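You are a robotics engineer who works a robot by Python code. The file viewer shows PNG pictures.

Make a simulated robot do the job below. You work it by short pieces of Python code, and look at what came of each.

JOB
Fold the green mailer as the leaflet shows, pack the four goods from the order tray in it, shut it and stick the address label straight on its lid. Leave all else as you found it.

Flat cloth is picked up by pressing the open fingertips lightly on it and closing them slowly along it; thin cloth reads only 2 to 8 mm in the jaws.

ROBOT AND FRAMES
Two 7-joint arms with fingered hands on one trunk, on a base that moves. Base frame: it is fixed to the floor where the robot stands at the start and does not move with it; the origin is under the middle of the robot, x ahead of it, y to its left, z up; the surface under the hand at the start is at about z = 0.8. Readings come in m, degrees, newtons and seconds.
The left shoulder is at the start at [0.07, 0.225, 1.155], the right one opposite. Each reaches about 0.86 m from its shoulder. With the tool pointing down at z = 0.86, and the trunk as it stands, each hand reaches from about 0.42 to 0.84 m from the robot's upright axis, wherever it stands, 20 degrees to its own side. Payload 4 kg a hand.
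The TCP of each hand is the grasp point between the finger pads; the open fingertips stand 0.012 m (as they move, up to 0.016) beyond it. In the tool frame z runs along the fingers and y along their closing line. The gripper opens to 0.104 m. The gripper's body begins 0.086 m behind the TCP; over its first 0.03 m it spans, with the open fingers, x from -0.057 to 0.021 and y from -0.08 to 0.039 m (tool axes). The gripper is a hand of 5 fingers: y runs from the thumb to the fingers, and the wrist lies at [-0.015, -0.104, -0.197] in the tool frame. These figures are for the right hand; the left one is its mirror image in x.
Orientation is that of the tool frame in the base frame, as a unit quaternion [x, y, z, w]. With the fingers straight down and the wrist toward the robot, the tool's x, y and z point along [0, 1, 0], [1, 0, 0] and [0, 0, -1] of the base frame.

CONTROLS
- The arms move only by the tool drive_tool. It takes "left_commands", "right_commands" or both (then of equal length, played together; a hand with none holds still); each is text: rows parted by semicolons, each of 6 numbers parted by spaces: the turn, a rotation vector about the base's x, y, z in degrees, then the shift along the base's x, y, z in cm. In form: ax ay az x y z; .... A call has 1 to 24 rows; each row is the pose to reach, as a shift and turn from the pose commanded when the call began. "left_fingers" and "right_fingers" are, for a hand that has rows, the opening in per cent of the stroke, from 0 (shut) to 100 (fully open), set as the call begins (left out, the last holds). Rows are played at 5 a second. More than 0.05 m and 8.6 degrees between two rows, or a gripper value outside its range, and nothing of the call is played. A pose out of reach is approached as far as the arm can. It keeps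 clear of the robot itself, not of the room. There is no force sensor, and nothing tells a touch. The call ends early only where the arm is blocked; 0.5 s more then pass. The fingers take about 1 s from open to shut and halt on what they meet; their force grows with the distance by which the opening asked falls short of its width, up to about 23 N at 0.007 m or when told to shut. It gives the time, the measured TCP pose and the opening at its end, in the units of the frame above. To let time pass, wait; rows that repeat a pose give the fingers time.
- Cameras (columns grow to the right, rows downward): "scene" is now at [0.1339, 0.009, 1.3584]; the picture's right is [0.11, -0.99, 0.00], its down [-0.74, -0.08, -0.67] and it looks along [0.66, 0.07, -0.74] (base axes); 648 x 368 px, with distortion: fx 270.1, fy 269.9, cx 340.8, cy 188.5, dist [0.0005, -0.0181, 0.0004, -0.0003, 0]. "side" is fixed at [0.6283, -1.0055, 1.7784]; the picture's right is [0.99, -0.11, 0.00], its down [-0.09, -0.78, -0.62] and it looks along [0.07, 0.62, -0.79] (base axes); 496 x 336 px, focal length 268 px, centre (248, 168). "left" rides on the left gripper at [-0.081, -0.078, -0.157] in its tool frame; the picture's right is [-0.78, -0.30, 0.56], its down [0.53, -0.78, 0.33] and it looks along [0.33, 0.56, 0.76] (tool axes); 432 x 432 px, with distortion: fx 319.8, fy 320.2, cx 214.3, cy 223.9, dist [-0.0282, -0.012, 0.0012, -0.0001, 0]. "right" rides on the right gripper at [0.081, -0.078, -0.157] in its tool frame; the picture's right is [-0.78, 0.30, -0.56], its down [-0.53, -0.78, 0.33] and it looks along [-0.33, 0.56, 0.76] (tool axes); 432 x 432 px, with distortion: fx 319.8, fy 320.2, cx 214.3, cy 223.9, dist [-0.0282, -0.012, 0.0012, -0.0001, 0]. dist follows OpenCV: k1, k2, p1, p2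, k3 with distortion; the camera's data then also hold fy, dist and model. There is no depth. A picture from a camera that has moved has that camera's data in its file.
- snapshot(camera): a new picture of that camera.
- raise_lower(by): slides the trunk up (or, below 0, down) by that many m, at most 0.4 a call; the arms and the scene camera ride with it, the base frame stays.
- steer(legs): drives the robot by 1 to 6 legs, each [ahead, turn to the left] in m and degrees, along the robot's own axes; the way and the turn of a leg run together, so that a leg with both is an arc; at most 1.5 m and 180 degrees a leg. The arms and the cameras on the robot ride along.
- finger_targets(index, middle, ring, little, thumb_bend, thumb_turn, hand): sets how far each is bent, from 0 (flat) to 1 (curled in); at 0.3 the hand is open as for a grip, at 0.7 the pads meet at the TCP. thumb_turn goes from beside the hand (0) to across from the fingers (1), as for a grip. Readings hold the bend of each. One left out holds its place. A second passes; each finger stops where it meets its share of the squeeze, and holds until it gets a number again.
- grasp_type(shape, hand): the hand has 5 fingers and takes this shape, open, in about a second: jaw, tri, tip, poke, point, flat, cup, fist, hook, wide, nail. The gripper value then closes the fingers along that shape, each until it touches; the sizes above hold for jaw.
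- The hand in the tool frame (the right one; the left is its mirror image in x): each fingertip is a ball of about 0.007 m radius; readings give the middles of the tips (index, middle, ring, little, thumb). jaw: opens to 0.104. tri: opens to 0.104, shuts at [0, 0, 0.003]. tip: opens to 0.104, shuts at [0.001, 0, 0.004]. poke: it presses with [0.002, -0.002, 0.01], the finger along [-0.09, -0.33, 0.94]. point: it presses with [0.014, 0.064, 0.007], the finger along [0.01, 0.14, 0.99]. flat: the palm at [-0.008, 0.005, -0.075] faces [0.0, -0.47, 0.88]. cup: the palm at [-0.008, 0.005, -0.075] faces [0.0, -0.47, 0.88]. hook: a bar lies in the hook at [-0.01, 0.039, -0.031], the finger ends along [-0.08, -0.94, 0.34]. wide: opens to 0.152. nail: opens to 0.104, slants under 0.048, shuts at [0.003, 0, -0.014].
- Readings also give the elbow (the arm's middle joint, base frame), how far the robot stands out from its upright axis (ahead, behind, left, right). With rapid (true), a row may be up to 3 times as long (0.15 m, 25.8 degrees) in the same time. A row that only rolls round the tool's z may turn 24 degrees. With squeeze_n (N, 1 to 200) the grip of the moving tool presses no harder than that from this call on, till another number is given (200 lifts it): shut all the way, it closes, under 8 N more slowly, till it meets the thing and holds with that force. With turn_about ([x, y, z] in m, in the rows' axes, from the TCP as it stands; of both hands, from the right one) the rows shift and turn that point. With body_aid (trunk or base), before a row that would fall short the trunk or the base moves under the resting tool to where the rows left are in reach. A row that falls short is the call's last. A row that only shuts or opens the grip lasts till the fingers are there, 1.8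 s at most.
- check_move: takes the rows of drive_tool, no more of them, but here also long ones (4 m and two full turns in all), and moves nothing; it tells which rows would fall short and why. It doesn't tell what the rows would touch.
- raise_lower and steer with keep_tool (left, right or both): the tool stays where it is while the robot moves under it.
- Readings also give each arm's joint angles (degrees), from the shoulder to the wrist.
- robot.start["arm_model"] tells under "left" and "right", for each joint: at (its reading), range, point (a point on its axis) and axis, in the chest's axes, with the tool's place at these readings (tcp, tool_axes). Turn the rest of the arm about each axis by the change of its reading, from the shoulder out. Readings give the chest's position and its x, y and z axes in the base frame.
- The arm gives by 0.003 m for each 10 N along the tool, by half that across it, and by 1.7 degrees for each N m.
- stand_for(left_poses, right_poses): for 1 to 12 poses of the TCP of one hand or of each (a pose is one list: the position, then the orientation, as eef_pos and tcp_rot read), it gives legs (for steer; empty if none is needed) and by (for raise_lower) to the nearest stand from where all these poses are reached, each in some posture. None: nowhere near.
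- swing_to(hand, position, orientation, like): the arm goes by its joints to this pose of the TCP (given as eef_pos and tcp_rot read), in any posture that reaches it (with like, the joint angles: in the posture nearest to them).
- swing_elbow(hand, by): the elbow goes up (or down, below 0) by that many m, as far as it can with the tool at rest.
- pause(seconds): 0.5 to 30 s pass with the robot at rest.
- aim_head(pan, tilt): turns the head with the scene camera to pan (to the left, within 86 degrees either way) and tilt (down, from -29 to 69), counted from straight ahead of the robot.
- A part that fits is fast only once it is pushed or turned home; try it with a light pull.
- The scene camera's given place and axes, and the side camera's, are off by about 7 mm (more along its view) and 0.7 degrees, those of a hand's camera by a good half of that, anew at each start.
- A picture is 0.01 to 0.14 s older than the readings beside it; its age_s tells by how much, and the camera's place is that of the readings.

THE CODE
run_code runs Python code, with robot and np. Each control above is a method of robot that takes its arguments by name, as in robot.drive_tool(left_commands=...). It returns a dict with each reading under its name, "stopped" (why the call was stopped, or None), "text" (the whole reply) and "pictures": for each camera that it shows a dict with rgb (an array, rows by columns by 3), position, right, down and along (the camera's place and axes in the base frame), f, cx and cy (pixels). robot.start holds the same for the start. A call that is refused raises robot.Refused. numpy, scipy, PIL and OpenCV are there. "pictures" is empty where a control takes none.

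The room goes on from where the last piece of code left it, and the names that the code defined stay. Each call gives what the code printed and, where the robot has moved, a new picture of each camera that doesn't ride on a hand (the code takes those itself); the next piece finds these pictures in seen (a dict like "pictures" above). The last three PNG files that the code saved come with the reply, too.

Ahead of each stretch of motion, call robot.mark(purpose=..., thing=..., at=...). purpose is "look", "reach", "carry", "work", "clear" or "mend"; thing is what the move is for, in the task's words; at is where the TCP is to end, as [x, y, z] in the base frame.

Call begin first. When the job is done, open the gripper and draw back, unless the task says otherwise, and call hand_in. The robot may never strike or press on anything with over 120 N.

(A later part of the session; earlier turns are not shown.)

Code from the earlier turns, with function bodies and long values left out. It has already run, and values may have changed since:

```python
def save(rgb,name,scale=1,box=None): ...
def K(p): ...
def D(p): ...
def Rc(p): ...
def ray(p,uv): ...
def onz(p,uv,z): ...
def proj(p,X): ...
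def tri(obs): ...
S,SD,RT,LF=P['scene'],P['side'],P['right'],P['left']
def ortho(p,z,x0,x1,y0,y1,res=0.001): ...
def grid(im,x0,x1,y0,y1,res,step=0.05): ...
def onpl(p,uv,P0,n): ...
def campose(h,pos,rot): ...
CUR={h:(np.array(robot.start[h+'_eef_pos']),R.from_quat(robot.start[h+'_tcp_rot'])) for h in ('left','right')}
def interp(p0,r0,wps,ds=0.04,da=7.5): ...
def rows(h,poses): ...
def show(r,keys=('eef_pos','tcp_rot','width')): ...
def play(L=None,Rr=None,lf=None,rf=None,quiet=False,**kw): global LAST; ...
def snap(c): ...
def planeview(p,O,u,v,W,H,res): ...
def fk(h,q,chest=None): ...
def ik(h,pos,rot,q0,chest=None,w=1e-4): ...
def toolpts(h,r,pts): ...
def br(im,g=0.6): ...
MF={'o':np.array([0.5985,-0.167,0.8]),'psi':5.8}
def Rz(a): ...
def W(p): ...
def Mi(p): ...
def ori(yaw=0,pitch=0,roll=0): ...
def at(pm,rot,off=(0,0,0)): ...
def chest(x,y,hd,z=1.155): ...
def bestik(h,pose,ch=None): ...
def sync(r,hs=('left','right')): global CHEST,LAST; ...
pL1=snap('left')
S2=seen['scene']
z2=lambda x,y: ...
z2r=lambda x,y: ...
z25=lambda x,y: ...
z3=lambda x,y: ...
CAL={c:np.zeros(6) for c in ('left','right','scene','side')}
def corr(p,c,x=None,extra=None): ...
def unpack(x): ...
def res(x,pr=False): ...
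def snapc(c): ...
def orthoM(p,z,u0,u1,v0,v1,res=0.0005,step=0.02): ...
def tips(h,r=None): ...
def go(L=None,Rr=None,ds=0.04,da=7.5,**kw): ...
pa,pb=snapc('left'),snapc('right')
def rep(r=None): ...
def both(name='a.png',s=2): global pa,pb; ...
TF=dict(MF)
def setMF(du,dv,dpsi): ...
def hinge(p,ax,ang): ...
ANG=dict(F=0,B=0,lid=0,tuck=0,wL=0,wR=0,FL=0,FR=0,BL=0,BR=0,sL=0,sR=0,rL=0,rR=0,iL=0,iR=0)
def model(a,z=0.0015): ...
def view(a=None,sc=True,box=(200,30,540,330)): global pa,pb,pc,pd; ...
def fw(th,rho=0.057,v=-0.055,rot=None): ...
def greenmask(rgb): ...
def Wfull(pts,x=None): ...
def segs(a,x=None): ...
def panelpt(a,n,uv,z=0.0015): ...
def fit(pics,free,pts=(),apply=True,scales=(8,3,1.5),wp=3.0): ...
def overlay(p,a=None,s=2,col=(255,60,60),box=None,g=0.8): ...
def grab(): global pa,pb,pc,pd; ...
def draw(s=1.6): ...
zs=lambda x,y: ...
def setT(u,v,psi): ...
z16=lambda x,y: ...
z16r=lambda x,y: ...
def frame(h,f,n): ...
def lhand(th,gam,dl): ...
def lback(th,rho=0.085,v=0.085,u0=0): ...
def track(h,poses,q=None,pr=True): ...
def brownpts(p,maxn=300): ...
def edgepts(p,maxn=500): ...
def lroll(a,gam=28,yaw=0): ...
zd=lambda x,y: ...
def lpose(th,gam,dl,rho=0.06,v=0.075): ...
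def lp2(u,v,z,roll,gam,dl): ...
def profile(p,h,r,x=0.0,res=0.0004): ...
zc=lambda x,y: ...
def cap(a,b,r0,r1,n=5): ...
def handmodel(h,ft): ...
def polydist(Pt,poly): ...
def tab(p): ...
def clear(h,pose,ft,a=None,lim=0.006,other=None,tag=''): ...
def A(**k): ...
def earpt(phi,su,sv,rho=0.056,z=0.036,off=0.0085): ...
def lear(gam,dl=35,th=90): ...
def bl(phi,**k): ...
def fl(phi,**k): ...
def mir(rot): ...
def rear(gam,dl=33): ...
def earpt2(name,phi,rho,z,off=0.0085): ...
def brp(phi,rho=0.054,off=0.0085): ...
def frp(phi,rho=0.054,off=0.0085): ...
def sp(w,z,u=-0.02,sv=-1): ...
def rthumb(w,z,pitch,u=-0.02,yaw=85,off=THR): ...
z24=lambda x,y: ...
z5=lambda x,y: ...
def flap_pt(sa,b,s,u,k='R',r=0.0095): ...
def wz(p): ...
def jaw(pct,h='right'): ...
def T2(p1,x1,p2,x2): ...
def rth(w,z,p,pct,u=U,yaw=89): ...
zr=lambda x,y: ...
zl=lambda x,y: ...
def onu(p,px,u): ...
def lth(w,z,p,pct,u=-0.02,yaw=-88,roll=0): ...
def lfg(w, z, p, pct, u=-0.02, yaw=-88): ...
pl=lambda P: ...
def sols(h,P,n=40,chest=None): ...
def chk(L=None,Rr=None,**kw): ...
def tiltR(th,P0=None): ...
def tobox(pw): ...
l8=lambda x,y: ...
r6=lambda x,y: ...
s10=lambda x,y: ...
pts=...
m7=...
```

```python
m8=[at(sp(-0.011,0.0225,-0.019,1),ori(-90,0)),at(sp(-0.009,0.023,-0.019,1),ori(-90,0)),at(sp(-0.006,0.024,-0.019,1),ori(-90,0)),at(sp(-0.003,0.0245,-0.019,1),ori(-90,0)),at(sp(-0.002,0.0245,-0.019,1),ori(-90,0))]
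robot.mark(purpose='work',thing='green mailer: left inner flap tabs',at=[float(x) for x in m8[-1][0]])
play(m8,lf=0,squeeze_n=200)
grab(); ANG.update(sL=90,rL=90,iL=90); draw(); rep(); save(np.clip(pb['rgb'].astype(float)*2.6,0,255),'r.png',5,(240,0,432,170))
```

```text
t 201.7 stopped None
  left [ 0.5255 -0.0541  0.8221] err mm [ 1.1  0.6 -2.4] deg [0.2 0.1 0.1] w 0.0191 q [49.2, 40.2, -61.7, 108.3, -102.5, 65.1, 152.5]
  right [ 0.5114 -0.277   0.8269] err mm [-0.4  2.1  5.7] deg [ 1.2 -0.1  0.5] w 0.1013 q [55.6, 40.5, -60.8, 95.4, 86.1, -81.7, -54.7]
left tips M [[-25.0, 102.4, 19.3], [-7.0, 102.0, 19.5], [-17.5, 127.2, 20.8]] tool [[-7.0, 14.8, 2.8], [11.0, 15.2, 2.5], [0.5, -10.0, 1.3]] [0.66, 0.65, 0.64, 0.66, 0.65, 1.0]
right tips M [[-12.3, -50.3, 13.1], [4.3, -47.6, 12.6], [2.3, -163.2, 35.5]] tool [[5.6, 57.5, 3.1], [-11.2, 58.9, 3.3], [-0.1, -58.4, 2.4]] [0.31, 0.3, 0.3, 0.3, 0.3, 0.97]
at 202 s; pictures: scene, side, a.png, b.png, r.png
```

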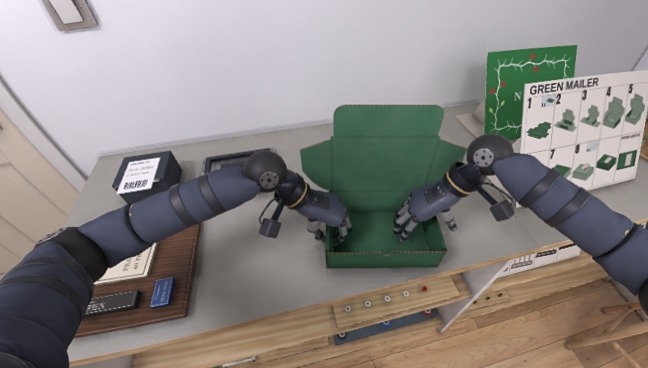

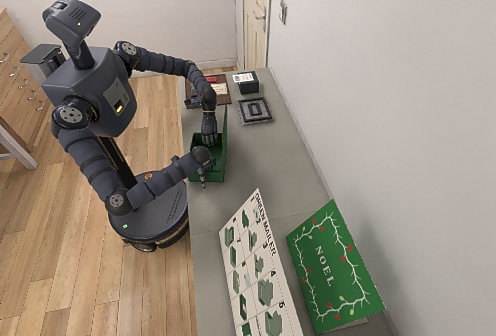

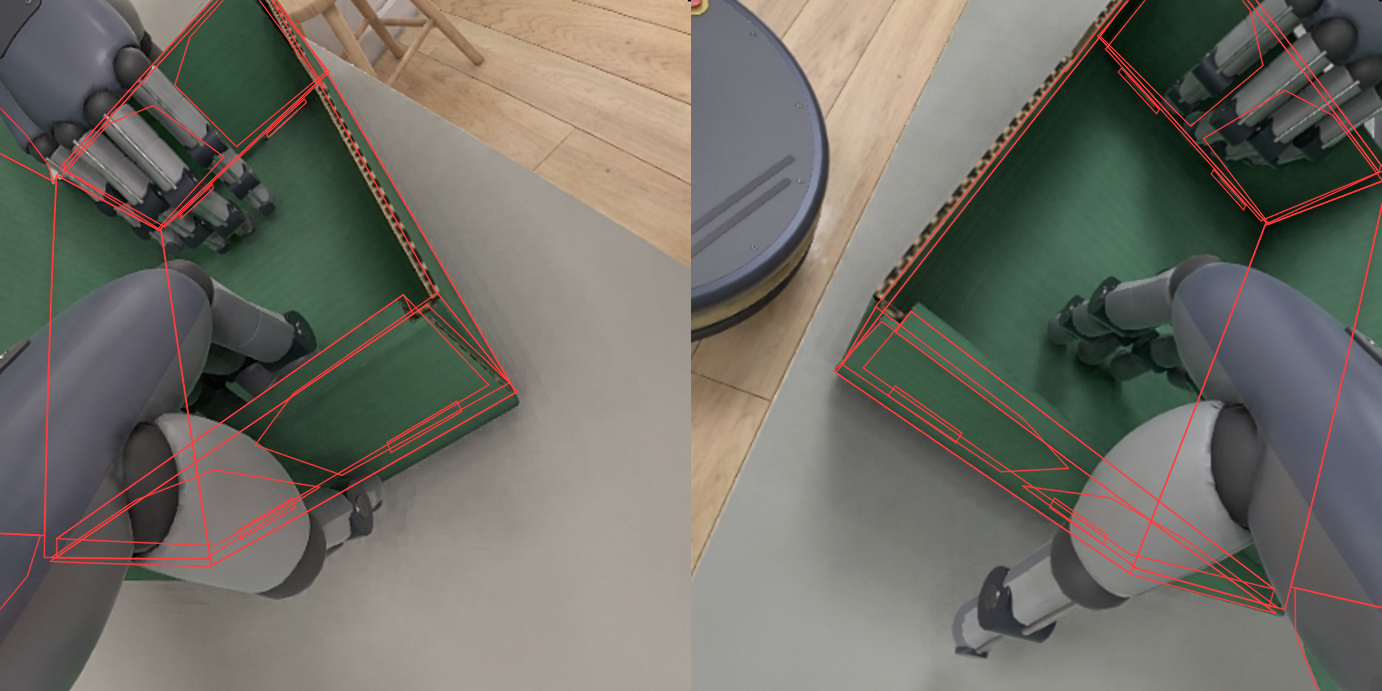

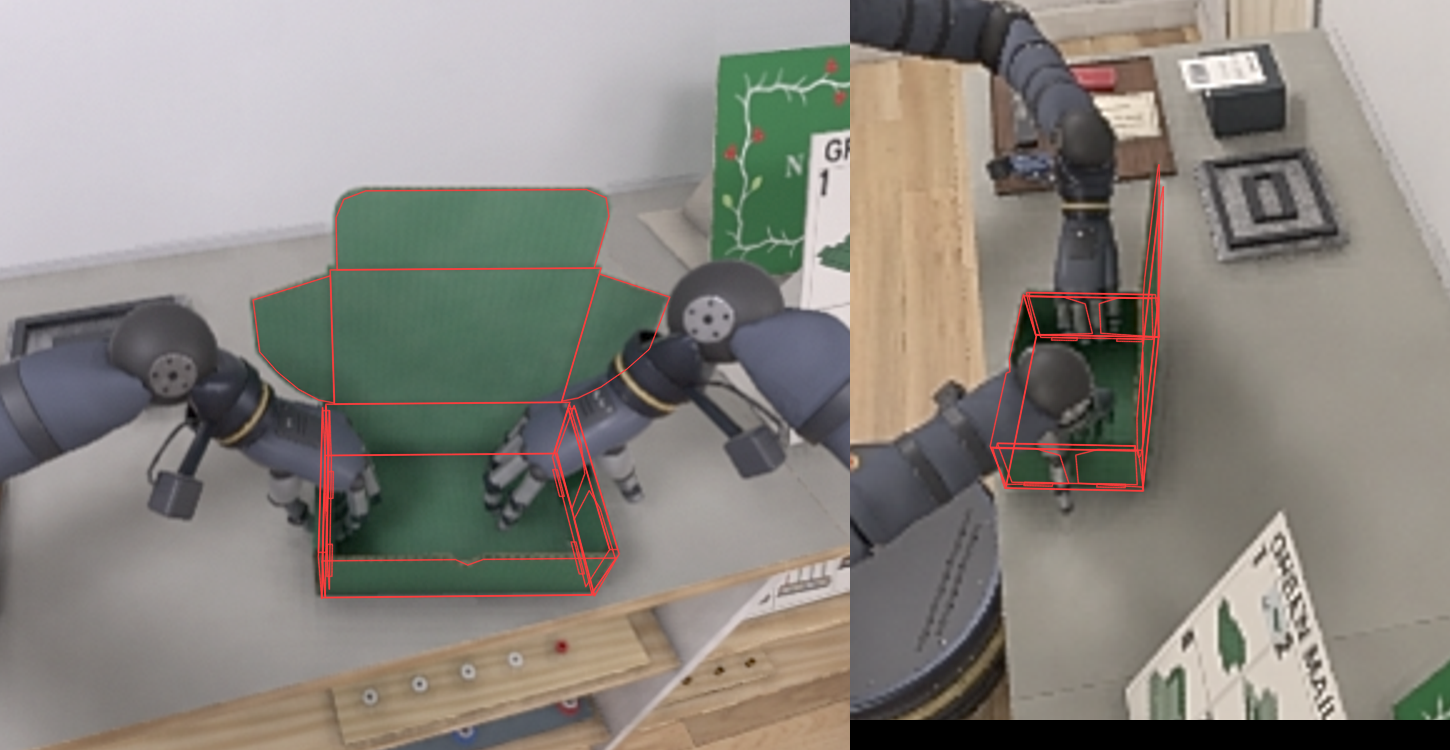

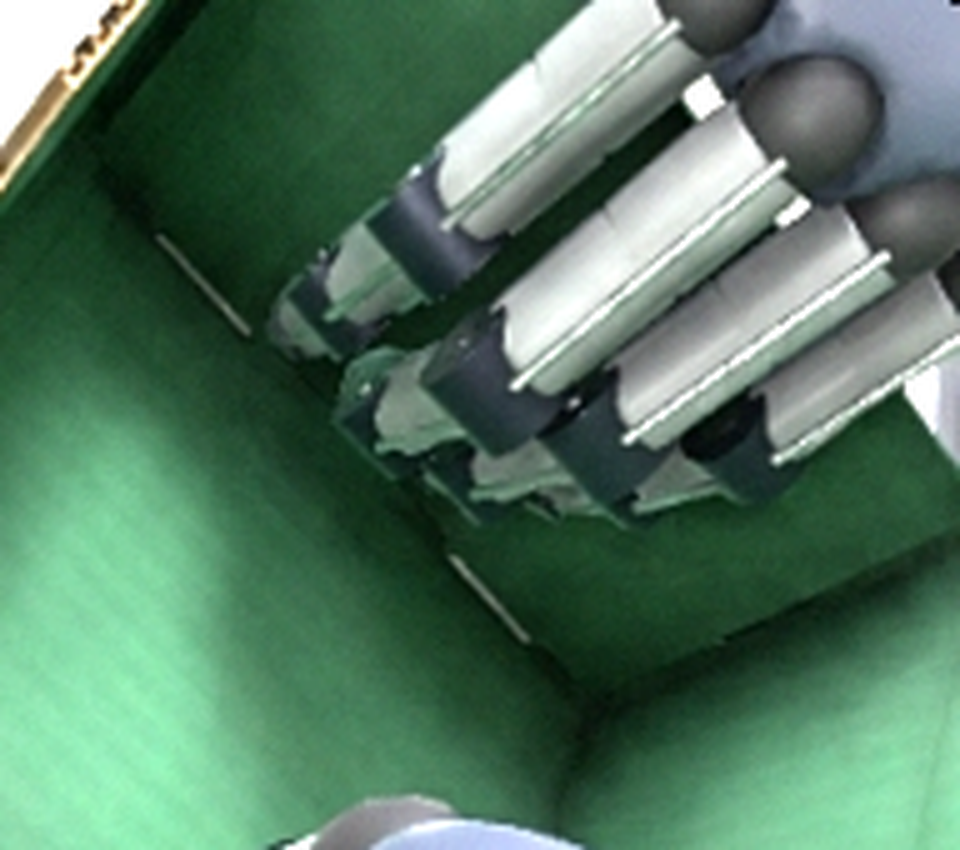

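```python
grab(); save(np.clip(pb['rgb'].astype(float)*2.6,0,255),'r.png',5,(240,0,432,170)); save(overlay(pb,s=5,box=(240,0,432,170)),'r2.png'); save(np.clip(pa['rgb'].astype(float)*2.2,0,255),'l.png',6,(60,30,230,160))
```

```text
at 202 s; pictures: r.png, r2.png, l.png
```

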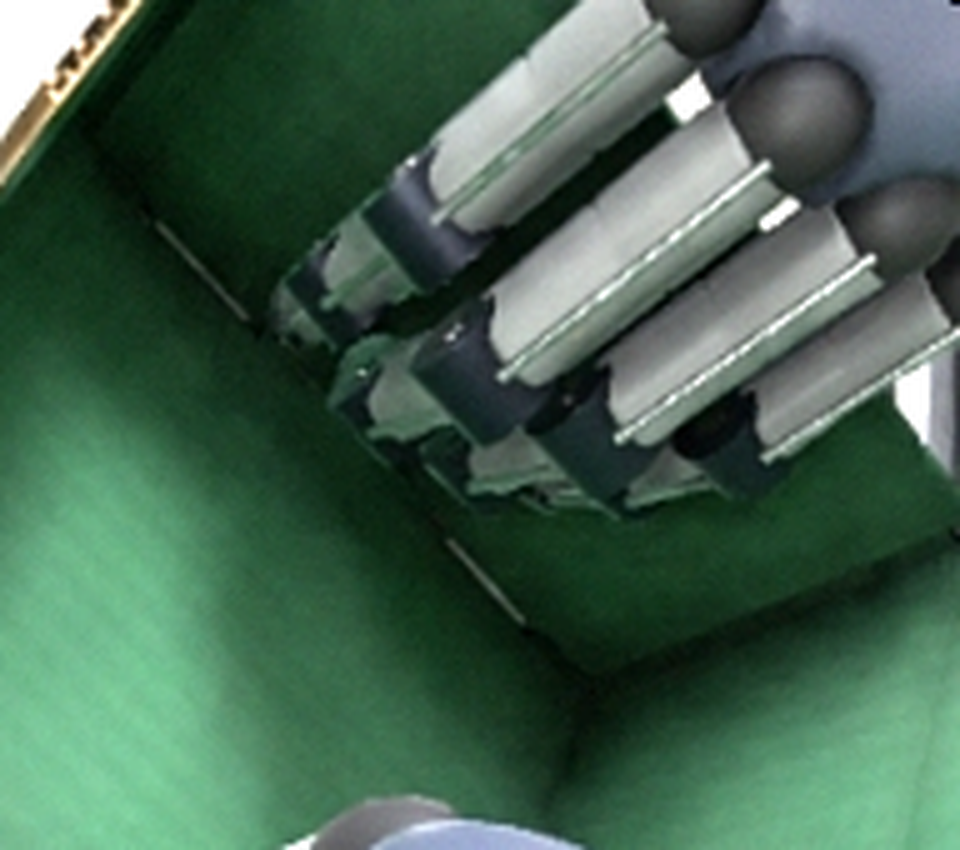

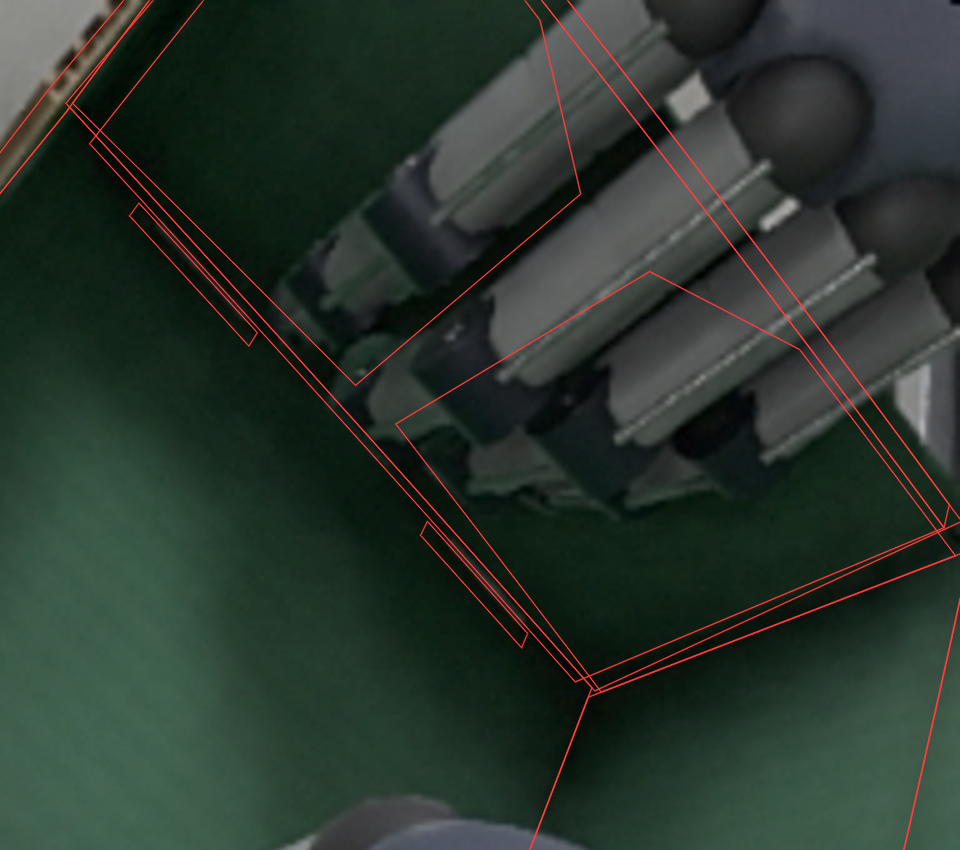

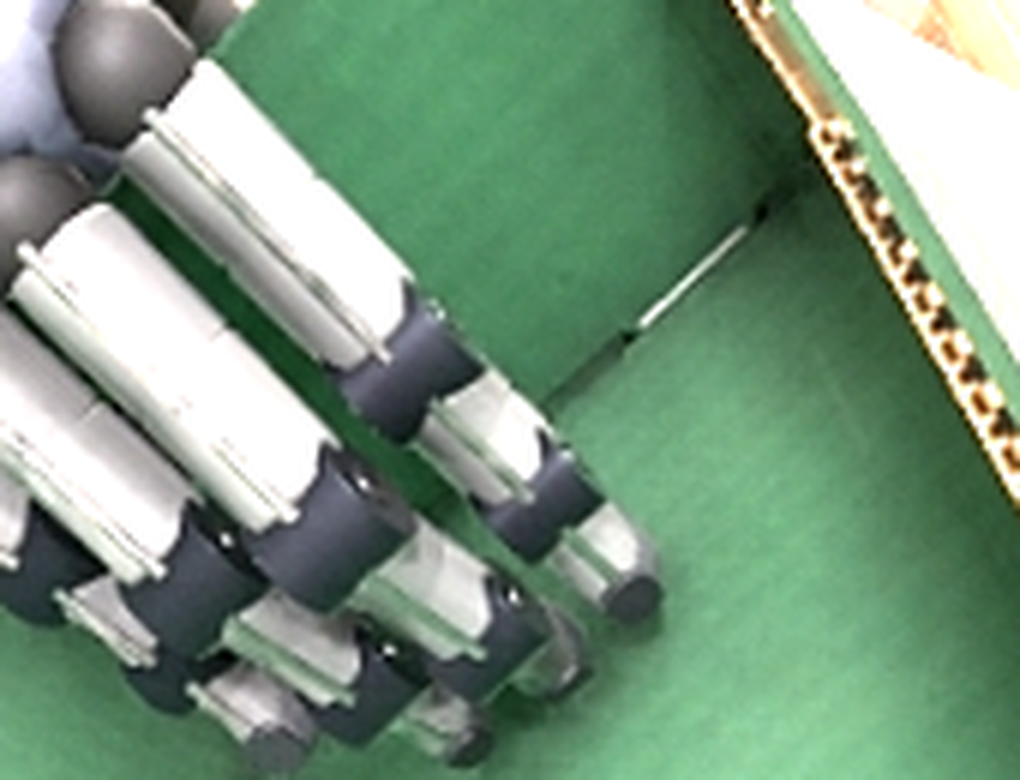

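```python
pL=CUR['left']; pR=CUR['right']
def rigid(P,dp,dyaw,c):
    Rr_=Rz(dyaw); return (c+Rr_.apply(P[0]-c)+dp,Rr_*P[1])
c=MF['o'].copy(); dp=Rz(TF['psi']).apply([0.038,0.003,0]); dyaw=4.0
Lq=[(pL[0]+[0,0,-0.004],pL[1]),(pL[0]+[0,0,-0.0075],pL[1]),(pL[0]+[0,0,-0.0075],pL[1])]
Rq=[pR,pR,(pR[0]+[0,0,0.002],pR[1])]
for f in (0.15,0.45,0.8,1.0):
    Lq.append(rigid((pL[0]+[0,0,-0.0045],pL[1]),dp*f,dyaw*f,c)); Rq.append(rigid((pR[0]+[0,0,0.003],pR[1]),dp*f,dyaw*f,c))
chk(Lq,Rq)
robot.mark(purpose='work',thing='green mailer: seat the left tabs and slide it from the edge',at=[float(x) for x in Lq[-1][0]])
play(Lq,Rq)
t=Rz(-TF['psi']).apply(MF['o']+dp-TF['o']); setT(t[0]*1000,t[1]*1000,MF['psi']+dyaw-TF['psi'])
grab(); draw(); rep(); save(np.clip(pb['rgb'].astype(float)*2.6,0,255),'r.png',5,(240,0,432,170))
```

```text
every row is in reach
t 204.2 stopped None
  left [ 0.5549 -0.0482  0.8194] err mm [ 1.2  0.3 -0.6] deg [-0.2 -0.1 -0.1] w 0.0099 q [49.5, 40.3, -60.5, 104.1, -102.0, 64.3, 151.5]
  right [ 0.5545 -0.2702  0.8258] err mm [-2.3  3.1  1.6] deg [ 0.3 -0.3  0.3] w 0.1017 q [59.6, 33.0, -61.8, 83.8, 85.9, -84.5, -61.9]
left tips M [[-24.1, 106.4, 15.5], [-7.0, 105.4, 16.8], [-17.7, 124.9, 18.9]] tool [[-6.2, 10.4, 3.9], [10.9, 11.4, 2.7], [0.1, -8.1, 0.5]] [0.69, 0.68, 0.67, 0.68, 0.67, 1.0]
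right tips M [[-13.9, -49.6, 11.1], [2.0, -45.9, 9.5], [0.3, -162.2, 35.3]] tool [[5.6, 57.5, 3.1], [-10.5, 60.3, 4.2], [-0.1, -58.4, 2.4]] [0.31, 0.3, 0.3, 0.3, 0.3, 0.97]
at 204 s; pictures: scene, side, a.png, b.png, r.png
```

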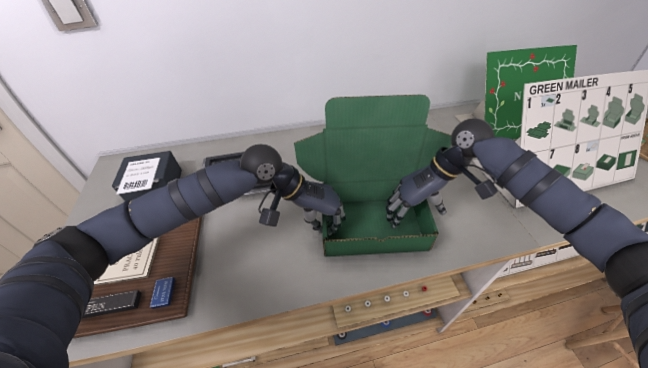

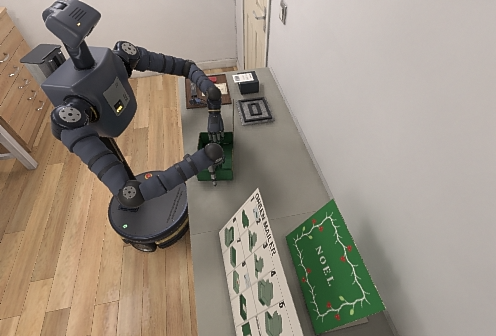

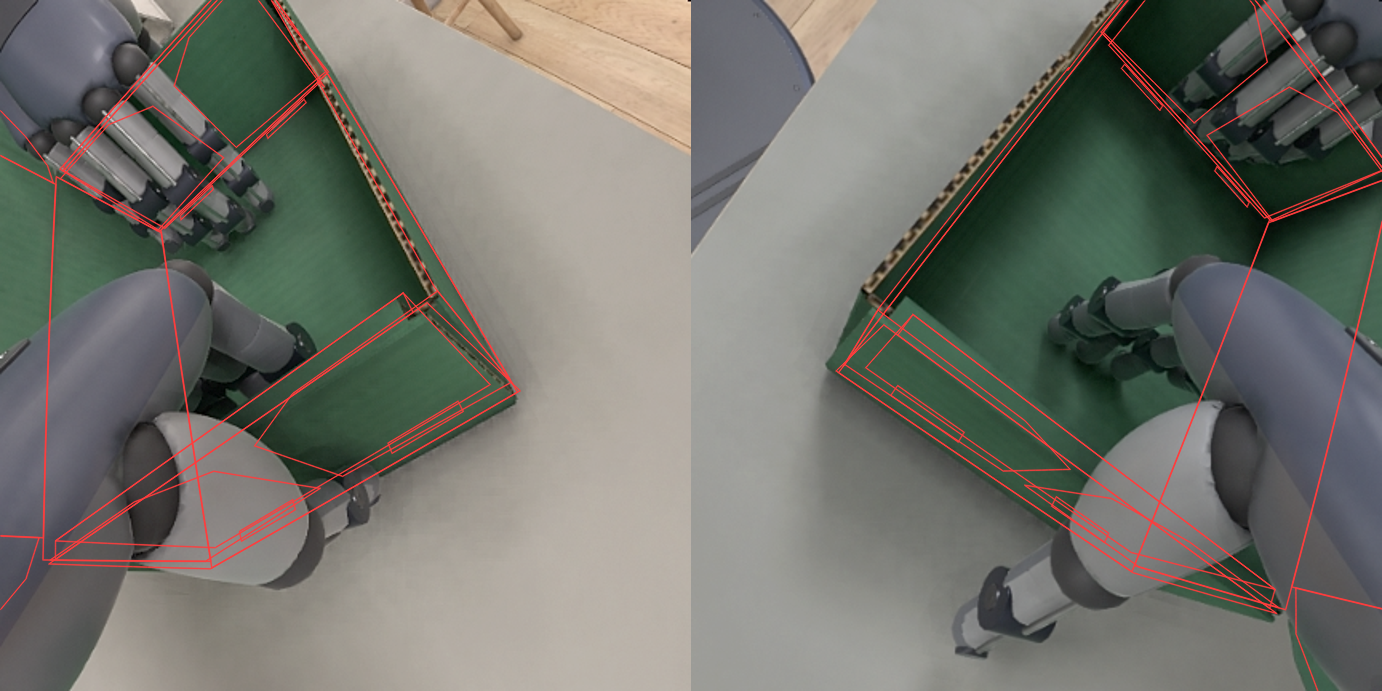

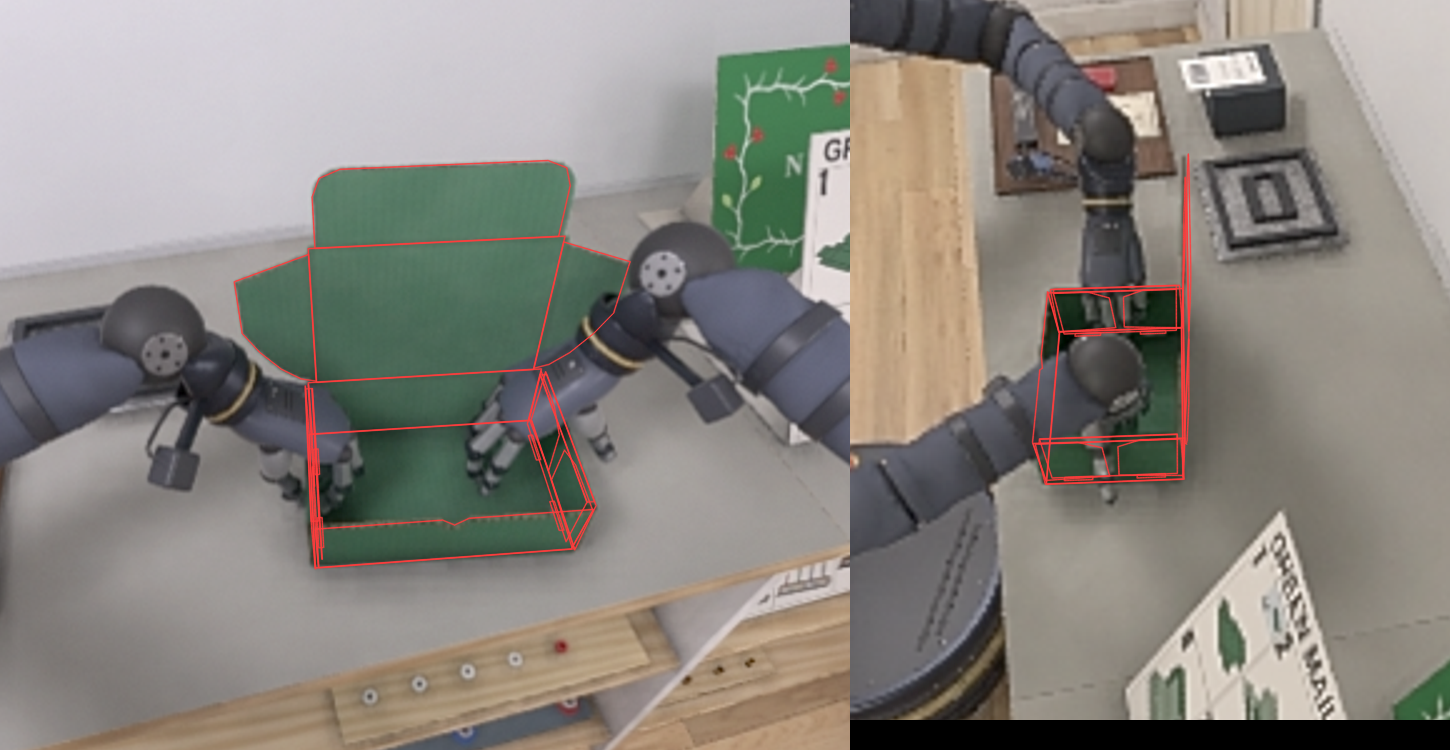

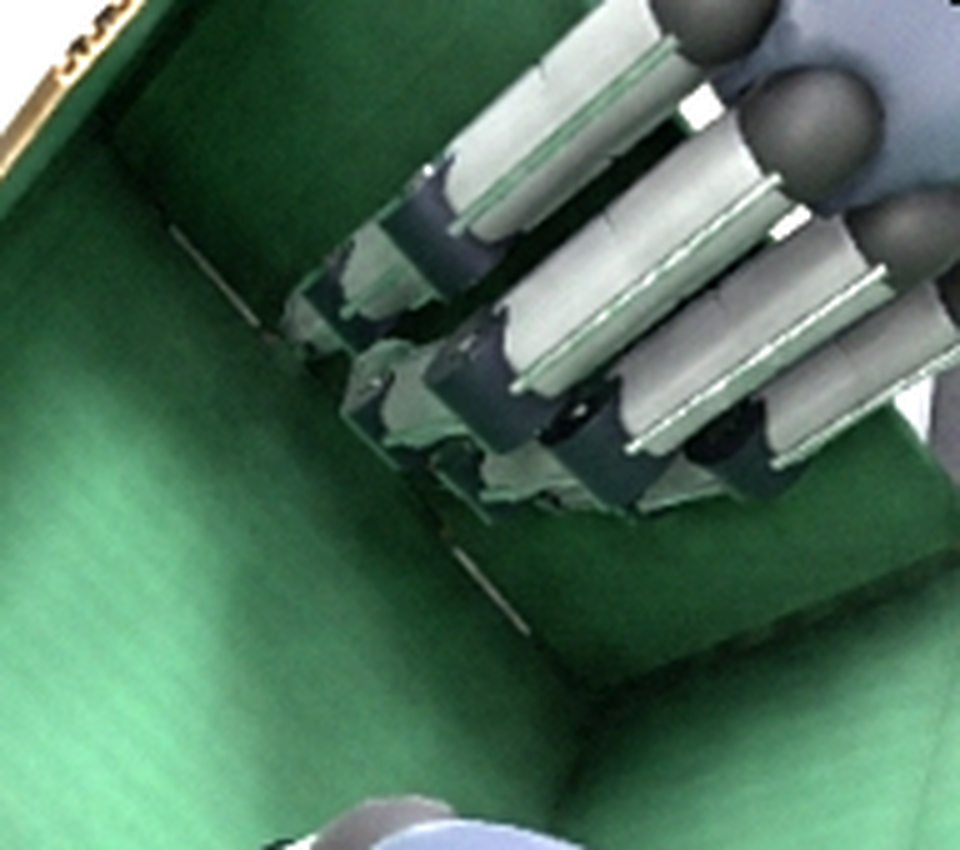

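```python
pL=CUR['left']
Lq=[(pL[0]+[0,0,0.001],pL[1]),(pL[0]+[0,0,0.002],pL[1]),(pL[0]+[0,0,0.005],pL[1]),(pL[0]+[0,0,0.02],pL[1])]
robot.mark(purpose='clear',thing='green mailer: left wall',at=[float(x) for x in Lq[-1][0]])
play(Lq,lf=60)
grab(); draw(); rep(); save(np.clip(pb['rgb'].astype(float)*2.6,0,255),'r.png',5,(240,0,432,170))
```

```text
t 205.5 stopped None
  left [ 0.5552 -0.0484  0.84  ] err mm [ 1.5  0.1 -0. ] deg [-0.2 -0.2  0.2] w 0.0577 q [51.2, 40.5, -59.5, 105.5, -101.2, 66.1, 153.4]
  right [ 0.5545 -0.27    0.8257] err mm [-2.3  3.3  1.5] deg [ 0.3 -0.3  0.4] w 0.1009 q [59.6, 33.0, -61.8, 83.8, 85.9, -84.5, -61.9]
left tips M [[-23.5, 78.3, 35.9], [-5.3, 78.2, 36.4], [-17.3, 154.8, 36.6]] tool [[-6.1, 38.3, 4.2], [12.1, 38.5, 3.8], [0.4, -38.1, 3.3]] [0.47, 0.47, 0.47, 0.47, 0.49, 1.0]
right tips M [[-14.0, -49.5, 11.0], [2.0, -45.4, 10.1], [0.4, -162.0, 35.2]] tool [[5.6, 57.5, 3.1], [-10.7, 60.4, 3.5], [-0.1, -58.4, 2.4]] [0.31, 0.3, 0.3, 0.3, 0.3, 0.97]
at 206 s; pictures: scene, side, a.png, b.png, r.png
```

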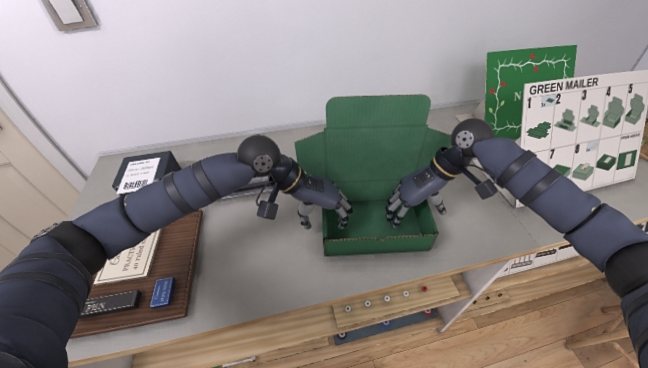

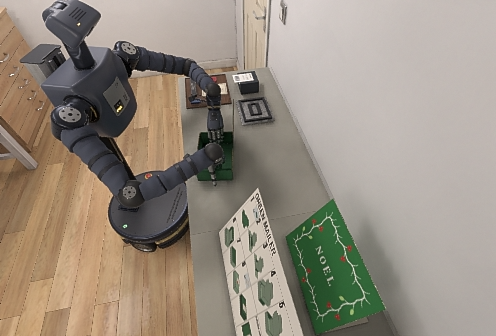

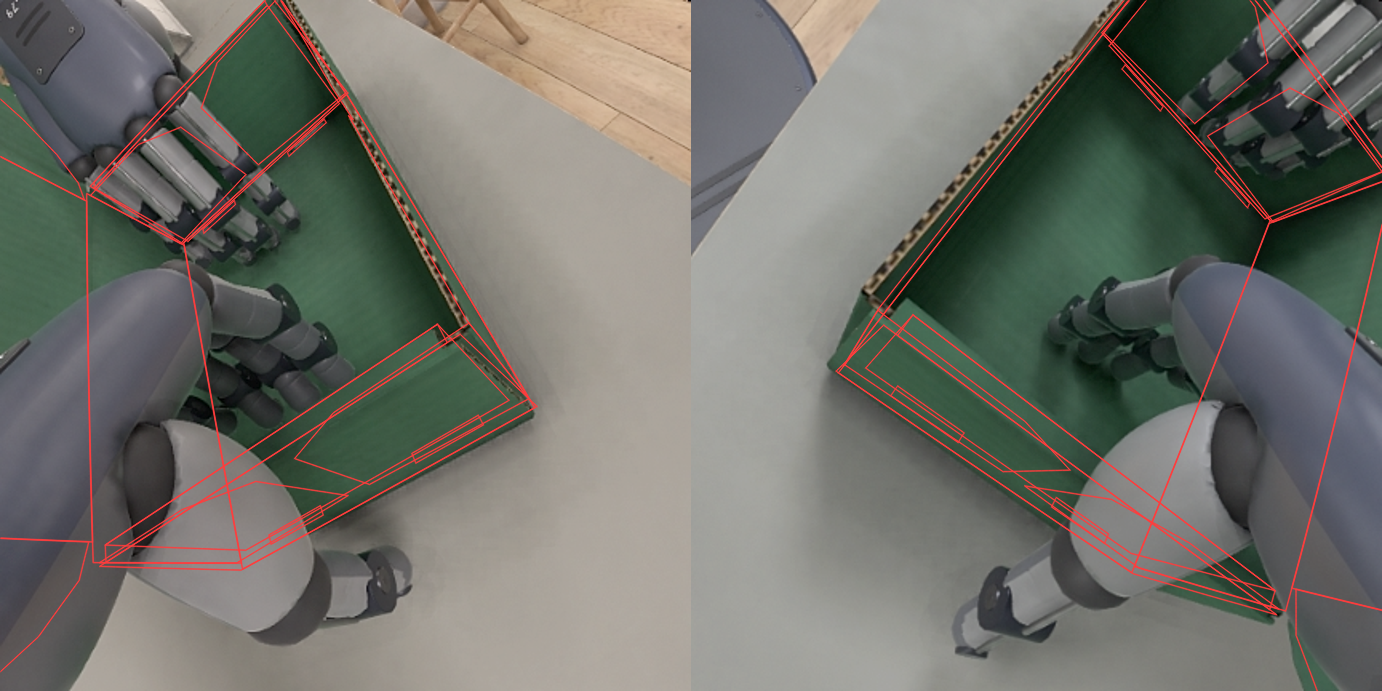

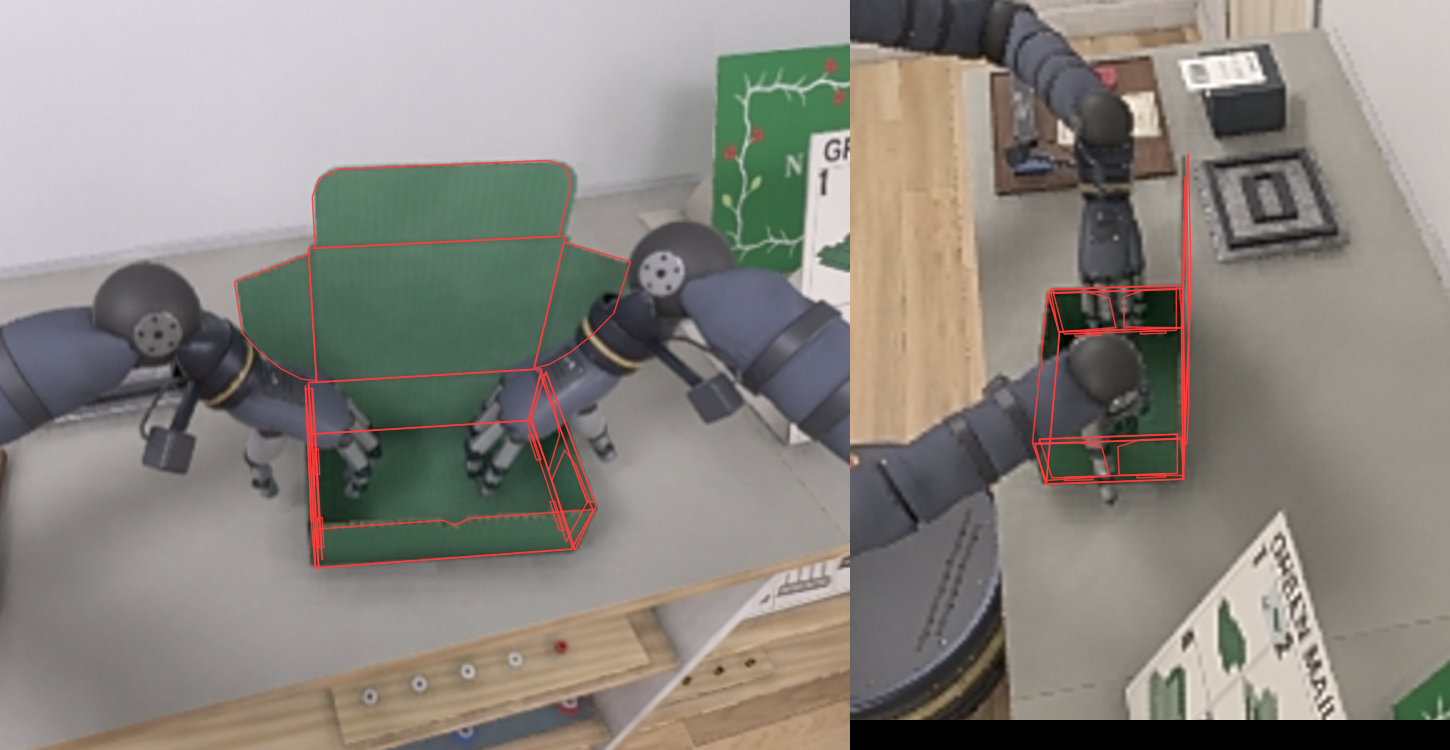

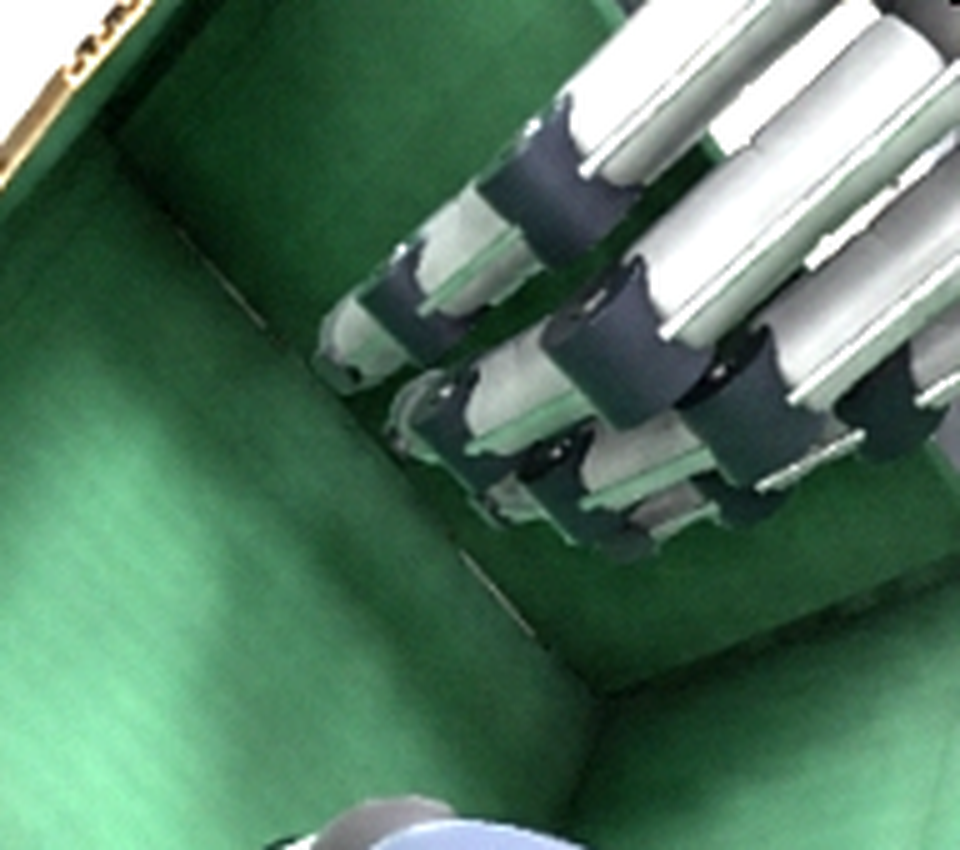

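```python
print(CAL if 'CAL' in globals() else '')
for n in ('S','S1','S2','SD','LF','pL1'):
    p=globals()[n]; print(n,type(p), np.round(p['position'],3) if 'position' in p else list(p), np.round(p['along'],2) if 'along' in p else '')
save(pL1['rgb'],'l.png',2.4); save(S['rgb'],'s.png',2); save(S2['rgb'],'s2.png',2)
```

```text
{'left': array([-0.0006, -0.0029,  0.0082, -0.0077, -0.0042, -0.0013]), 'right': array([-0.0034, -0.0001,  0.0013, -0.0022, -0.0014,  0.0034]), 'scene': array([ 0.0029,  0.0011, -0.0013,  0.0011, -0.0016,  0.0014]), 'side': array([-0.0004, -0.0019,  0.0009,  0.0036, -0.0033, -0.0012])}
S <class 'dict'> [0.134 0.009 1.358] [ 0.66  0.07 -0.74]
S1 <class 'dict'> [0.134 0.009 1.36 ] [ 0.66  0.07 -0.74]
S2 <class 'dict'> [ 0.206 -0.033  1.36 ] [ 0.66 -0.1  -0.74]
SD <class 'dict'> [ 0.628 -1.006  1.778] [ 0.07  0.62 -0.79]
LF <class 'dict'> [0.411 0.286 1.18 ] [ 0.56  0.33 -0.76]
pL1 <class 'dict'> [0.542 0.167 1.179] [ 0.62  0.19 -0.76]
at 206 s; pictures: l.png, s.png, s2.png
```

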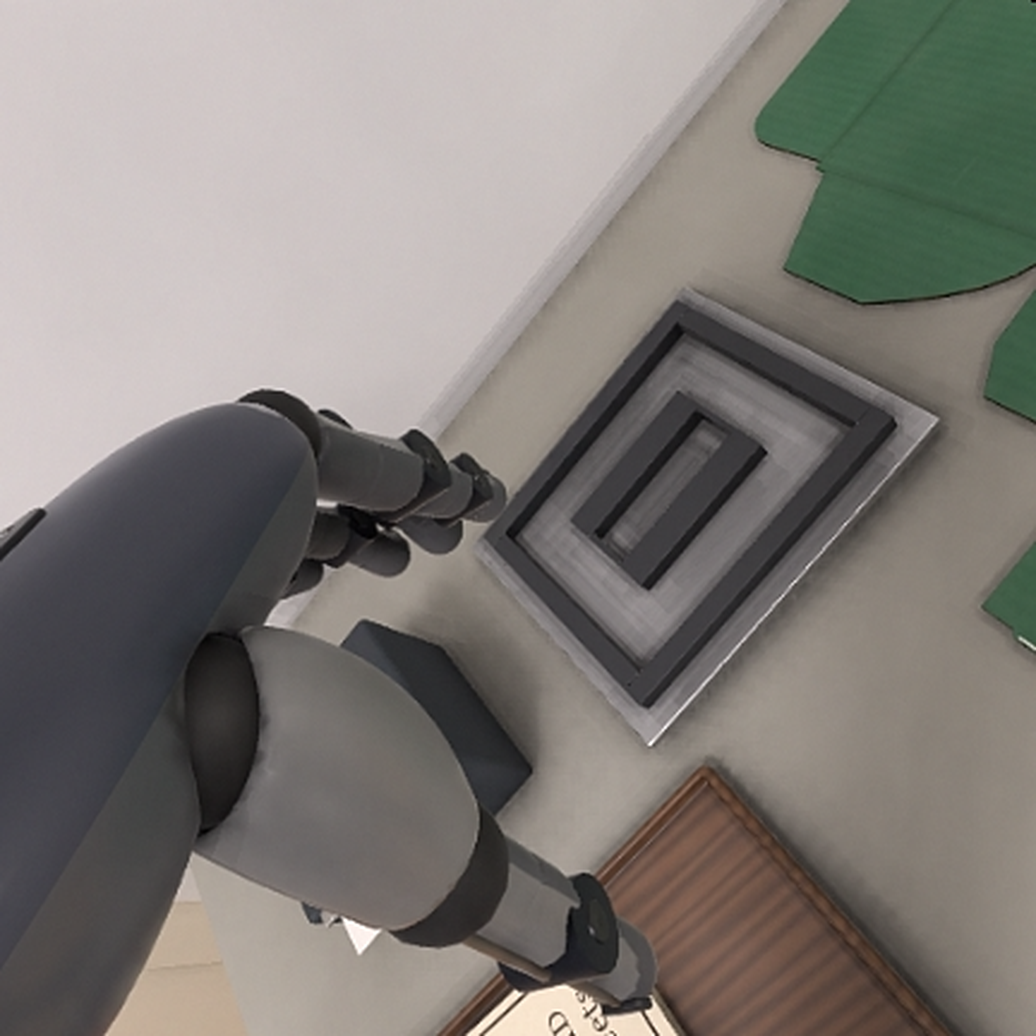

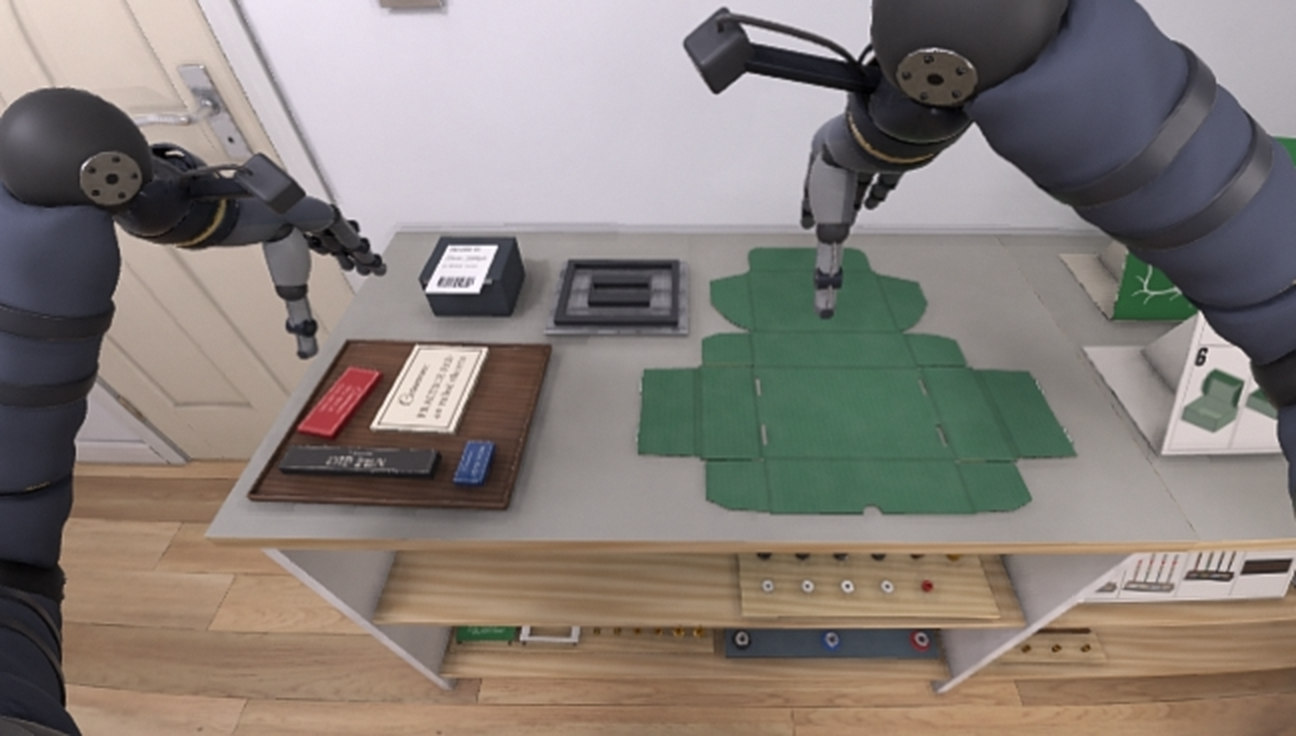

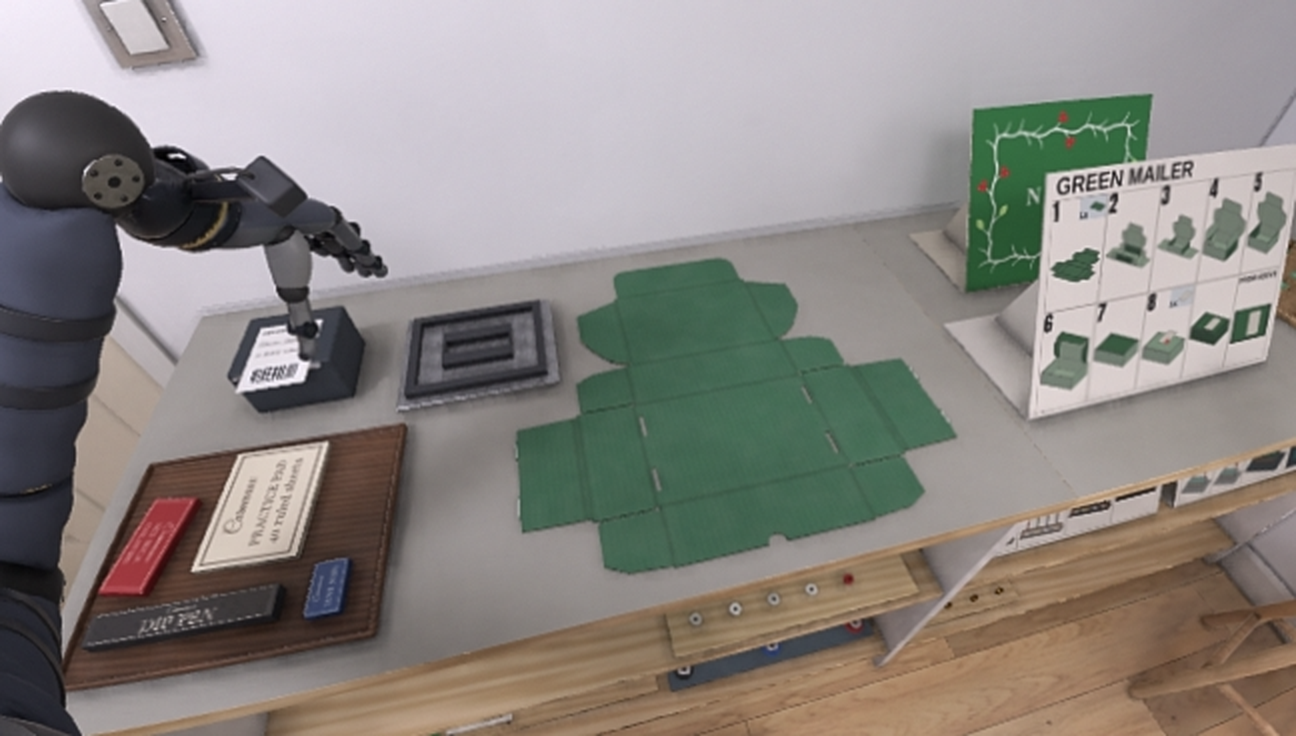

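```python
save(S['rgb'],'s.png',8,(115,160,285,265)); save(S2['rgb'],'s2.png',7,(25,205,215,350)); save(SD['rgb'],'sd.png',16,(178,66,244,116))
```

```text
at 206 s; pictures: s.png, s2.png, sd.png
```

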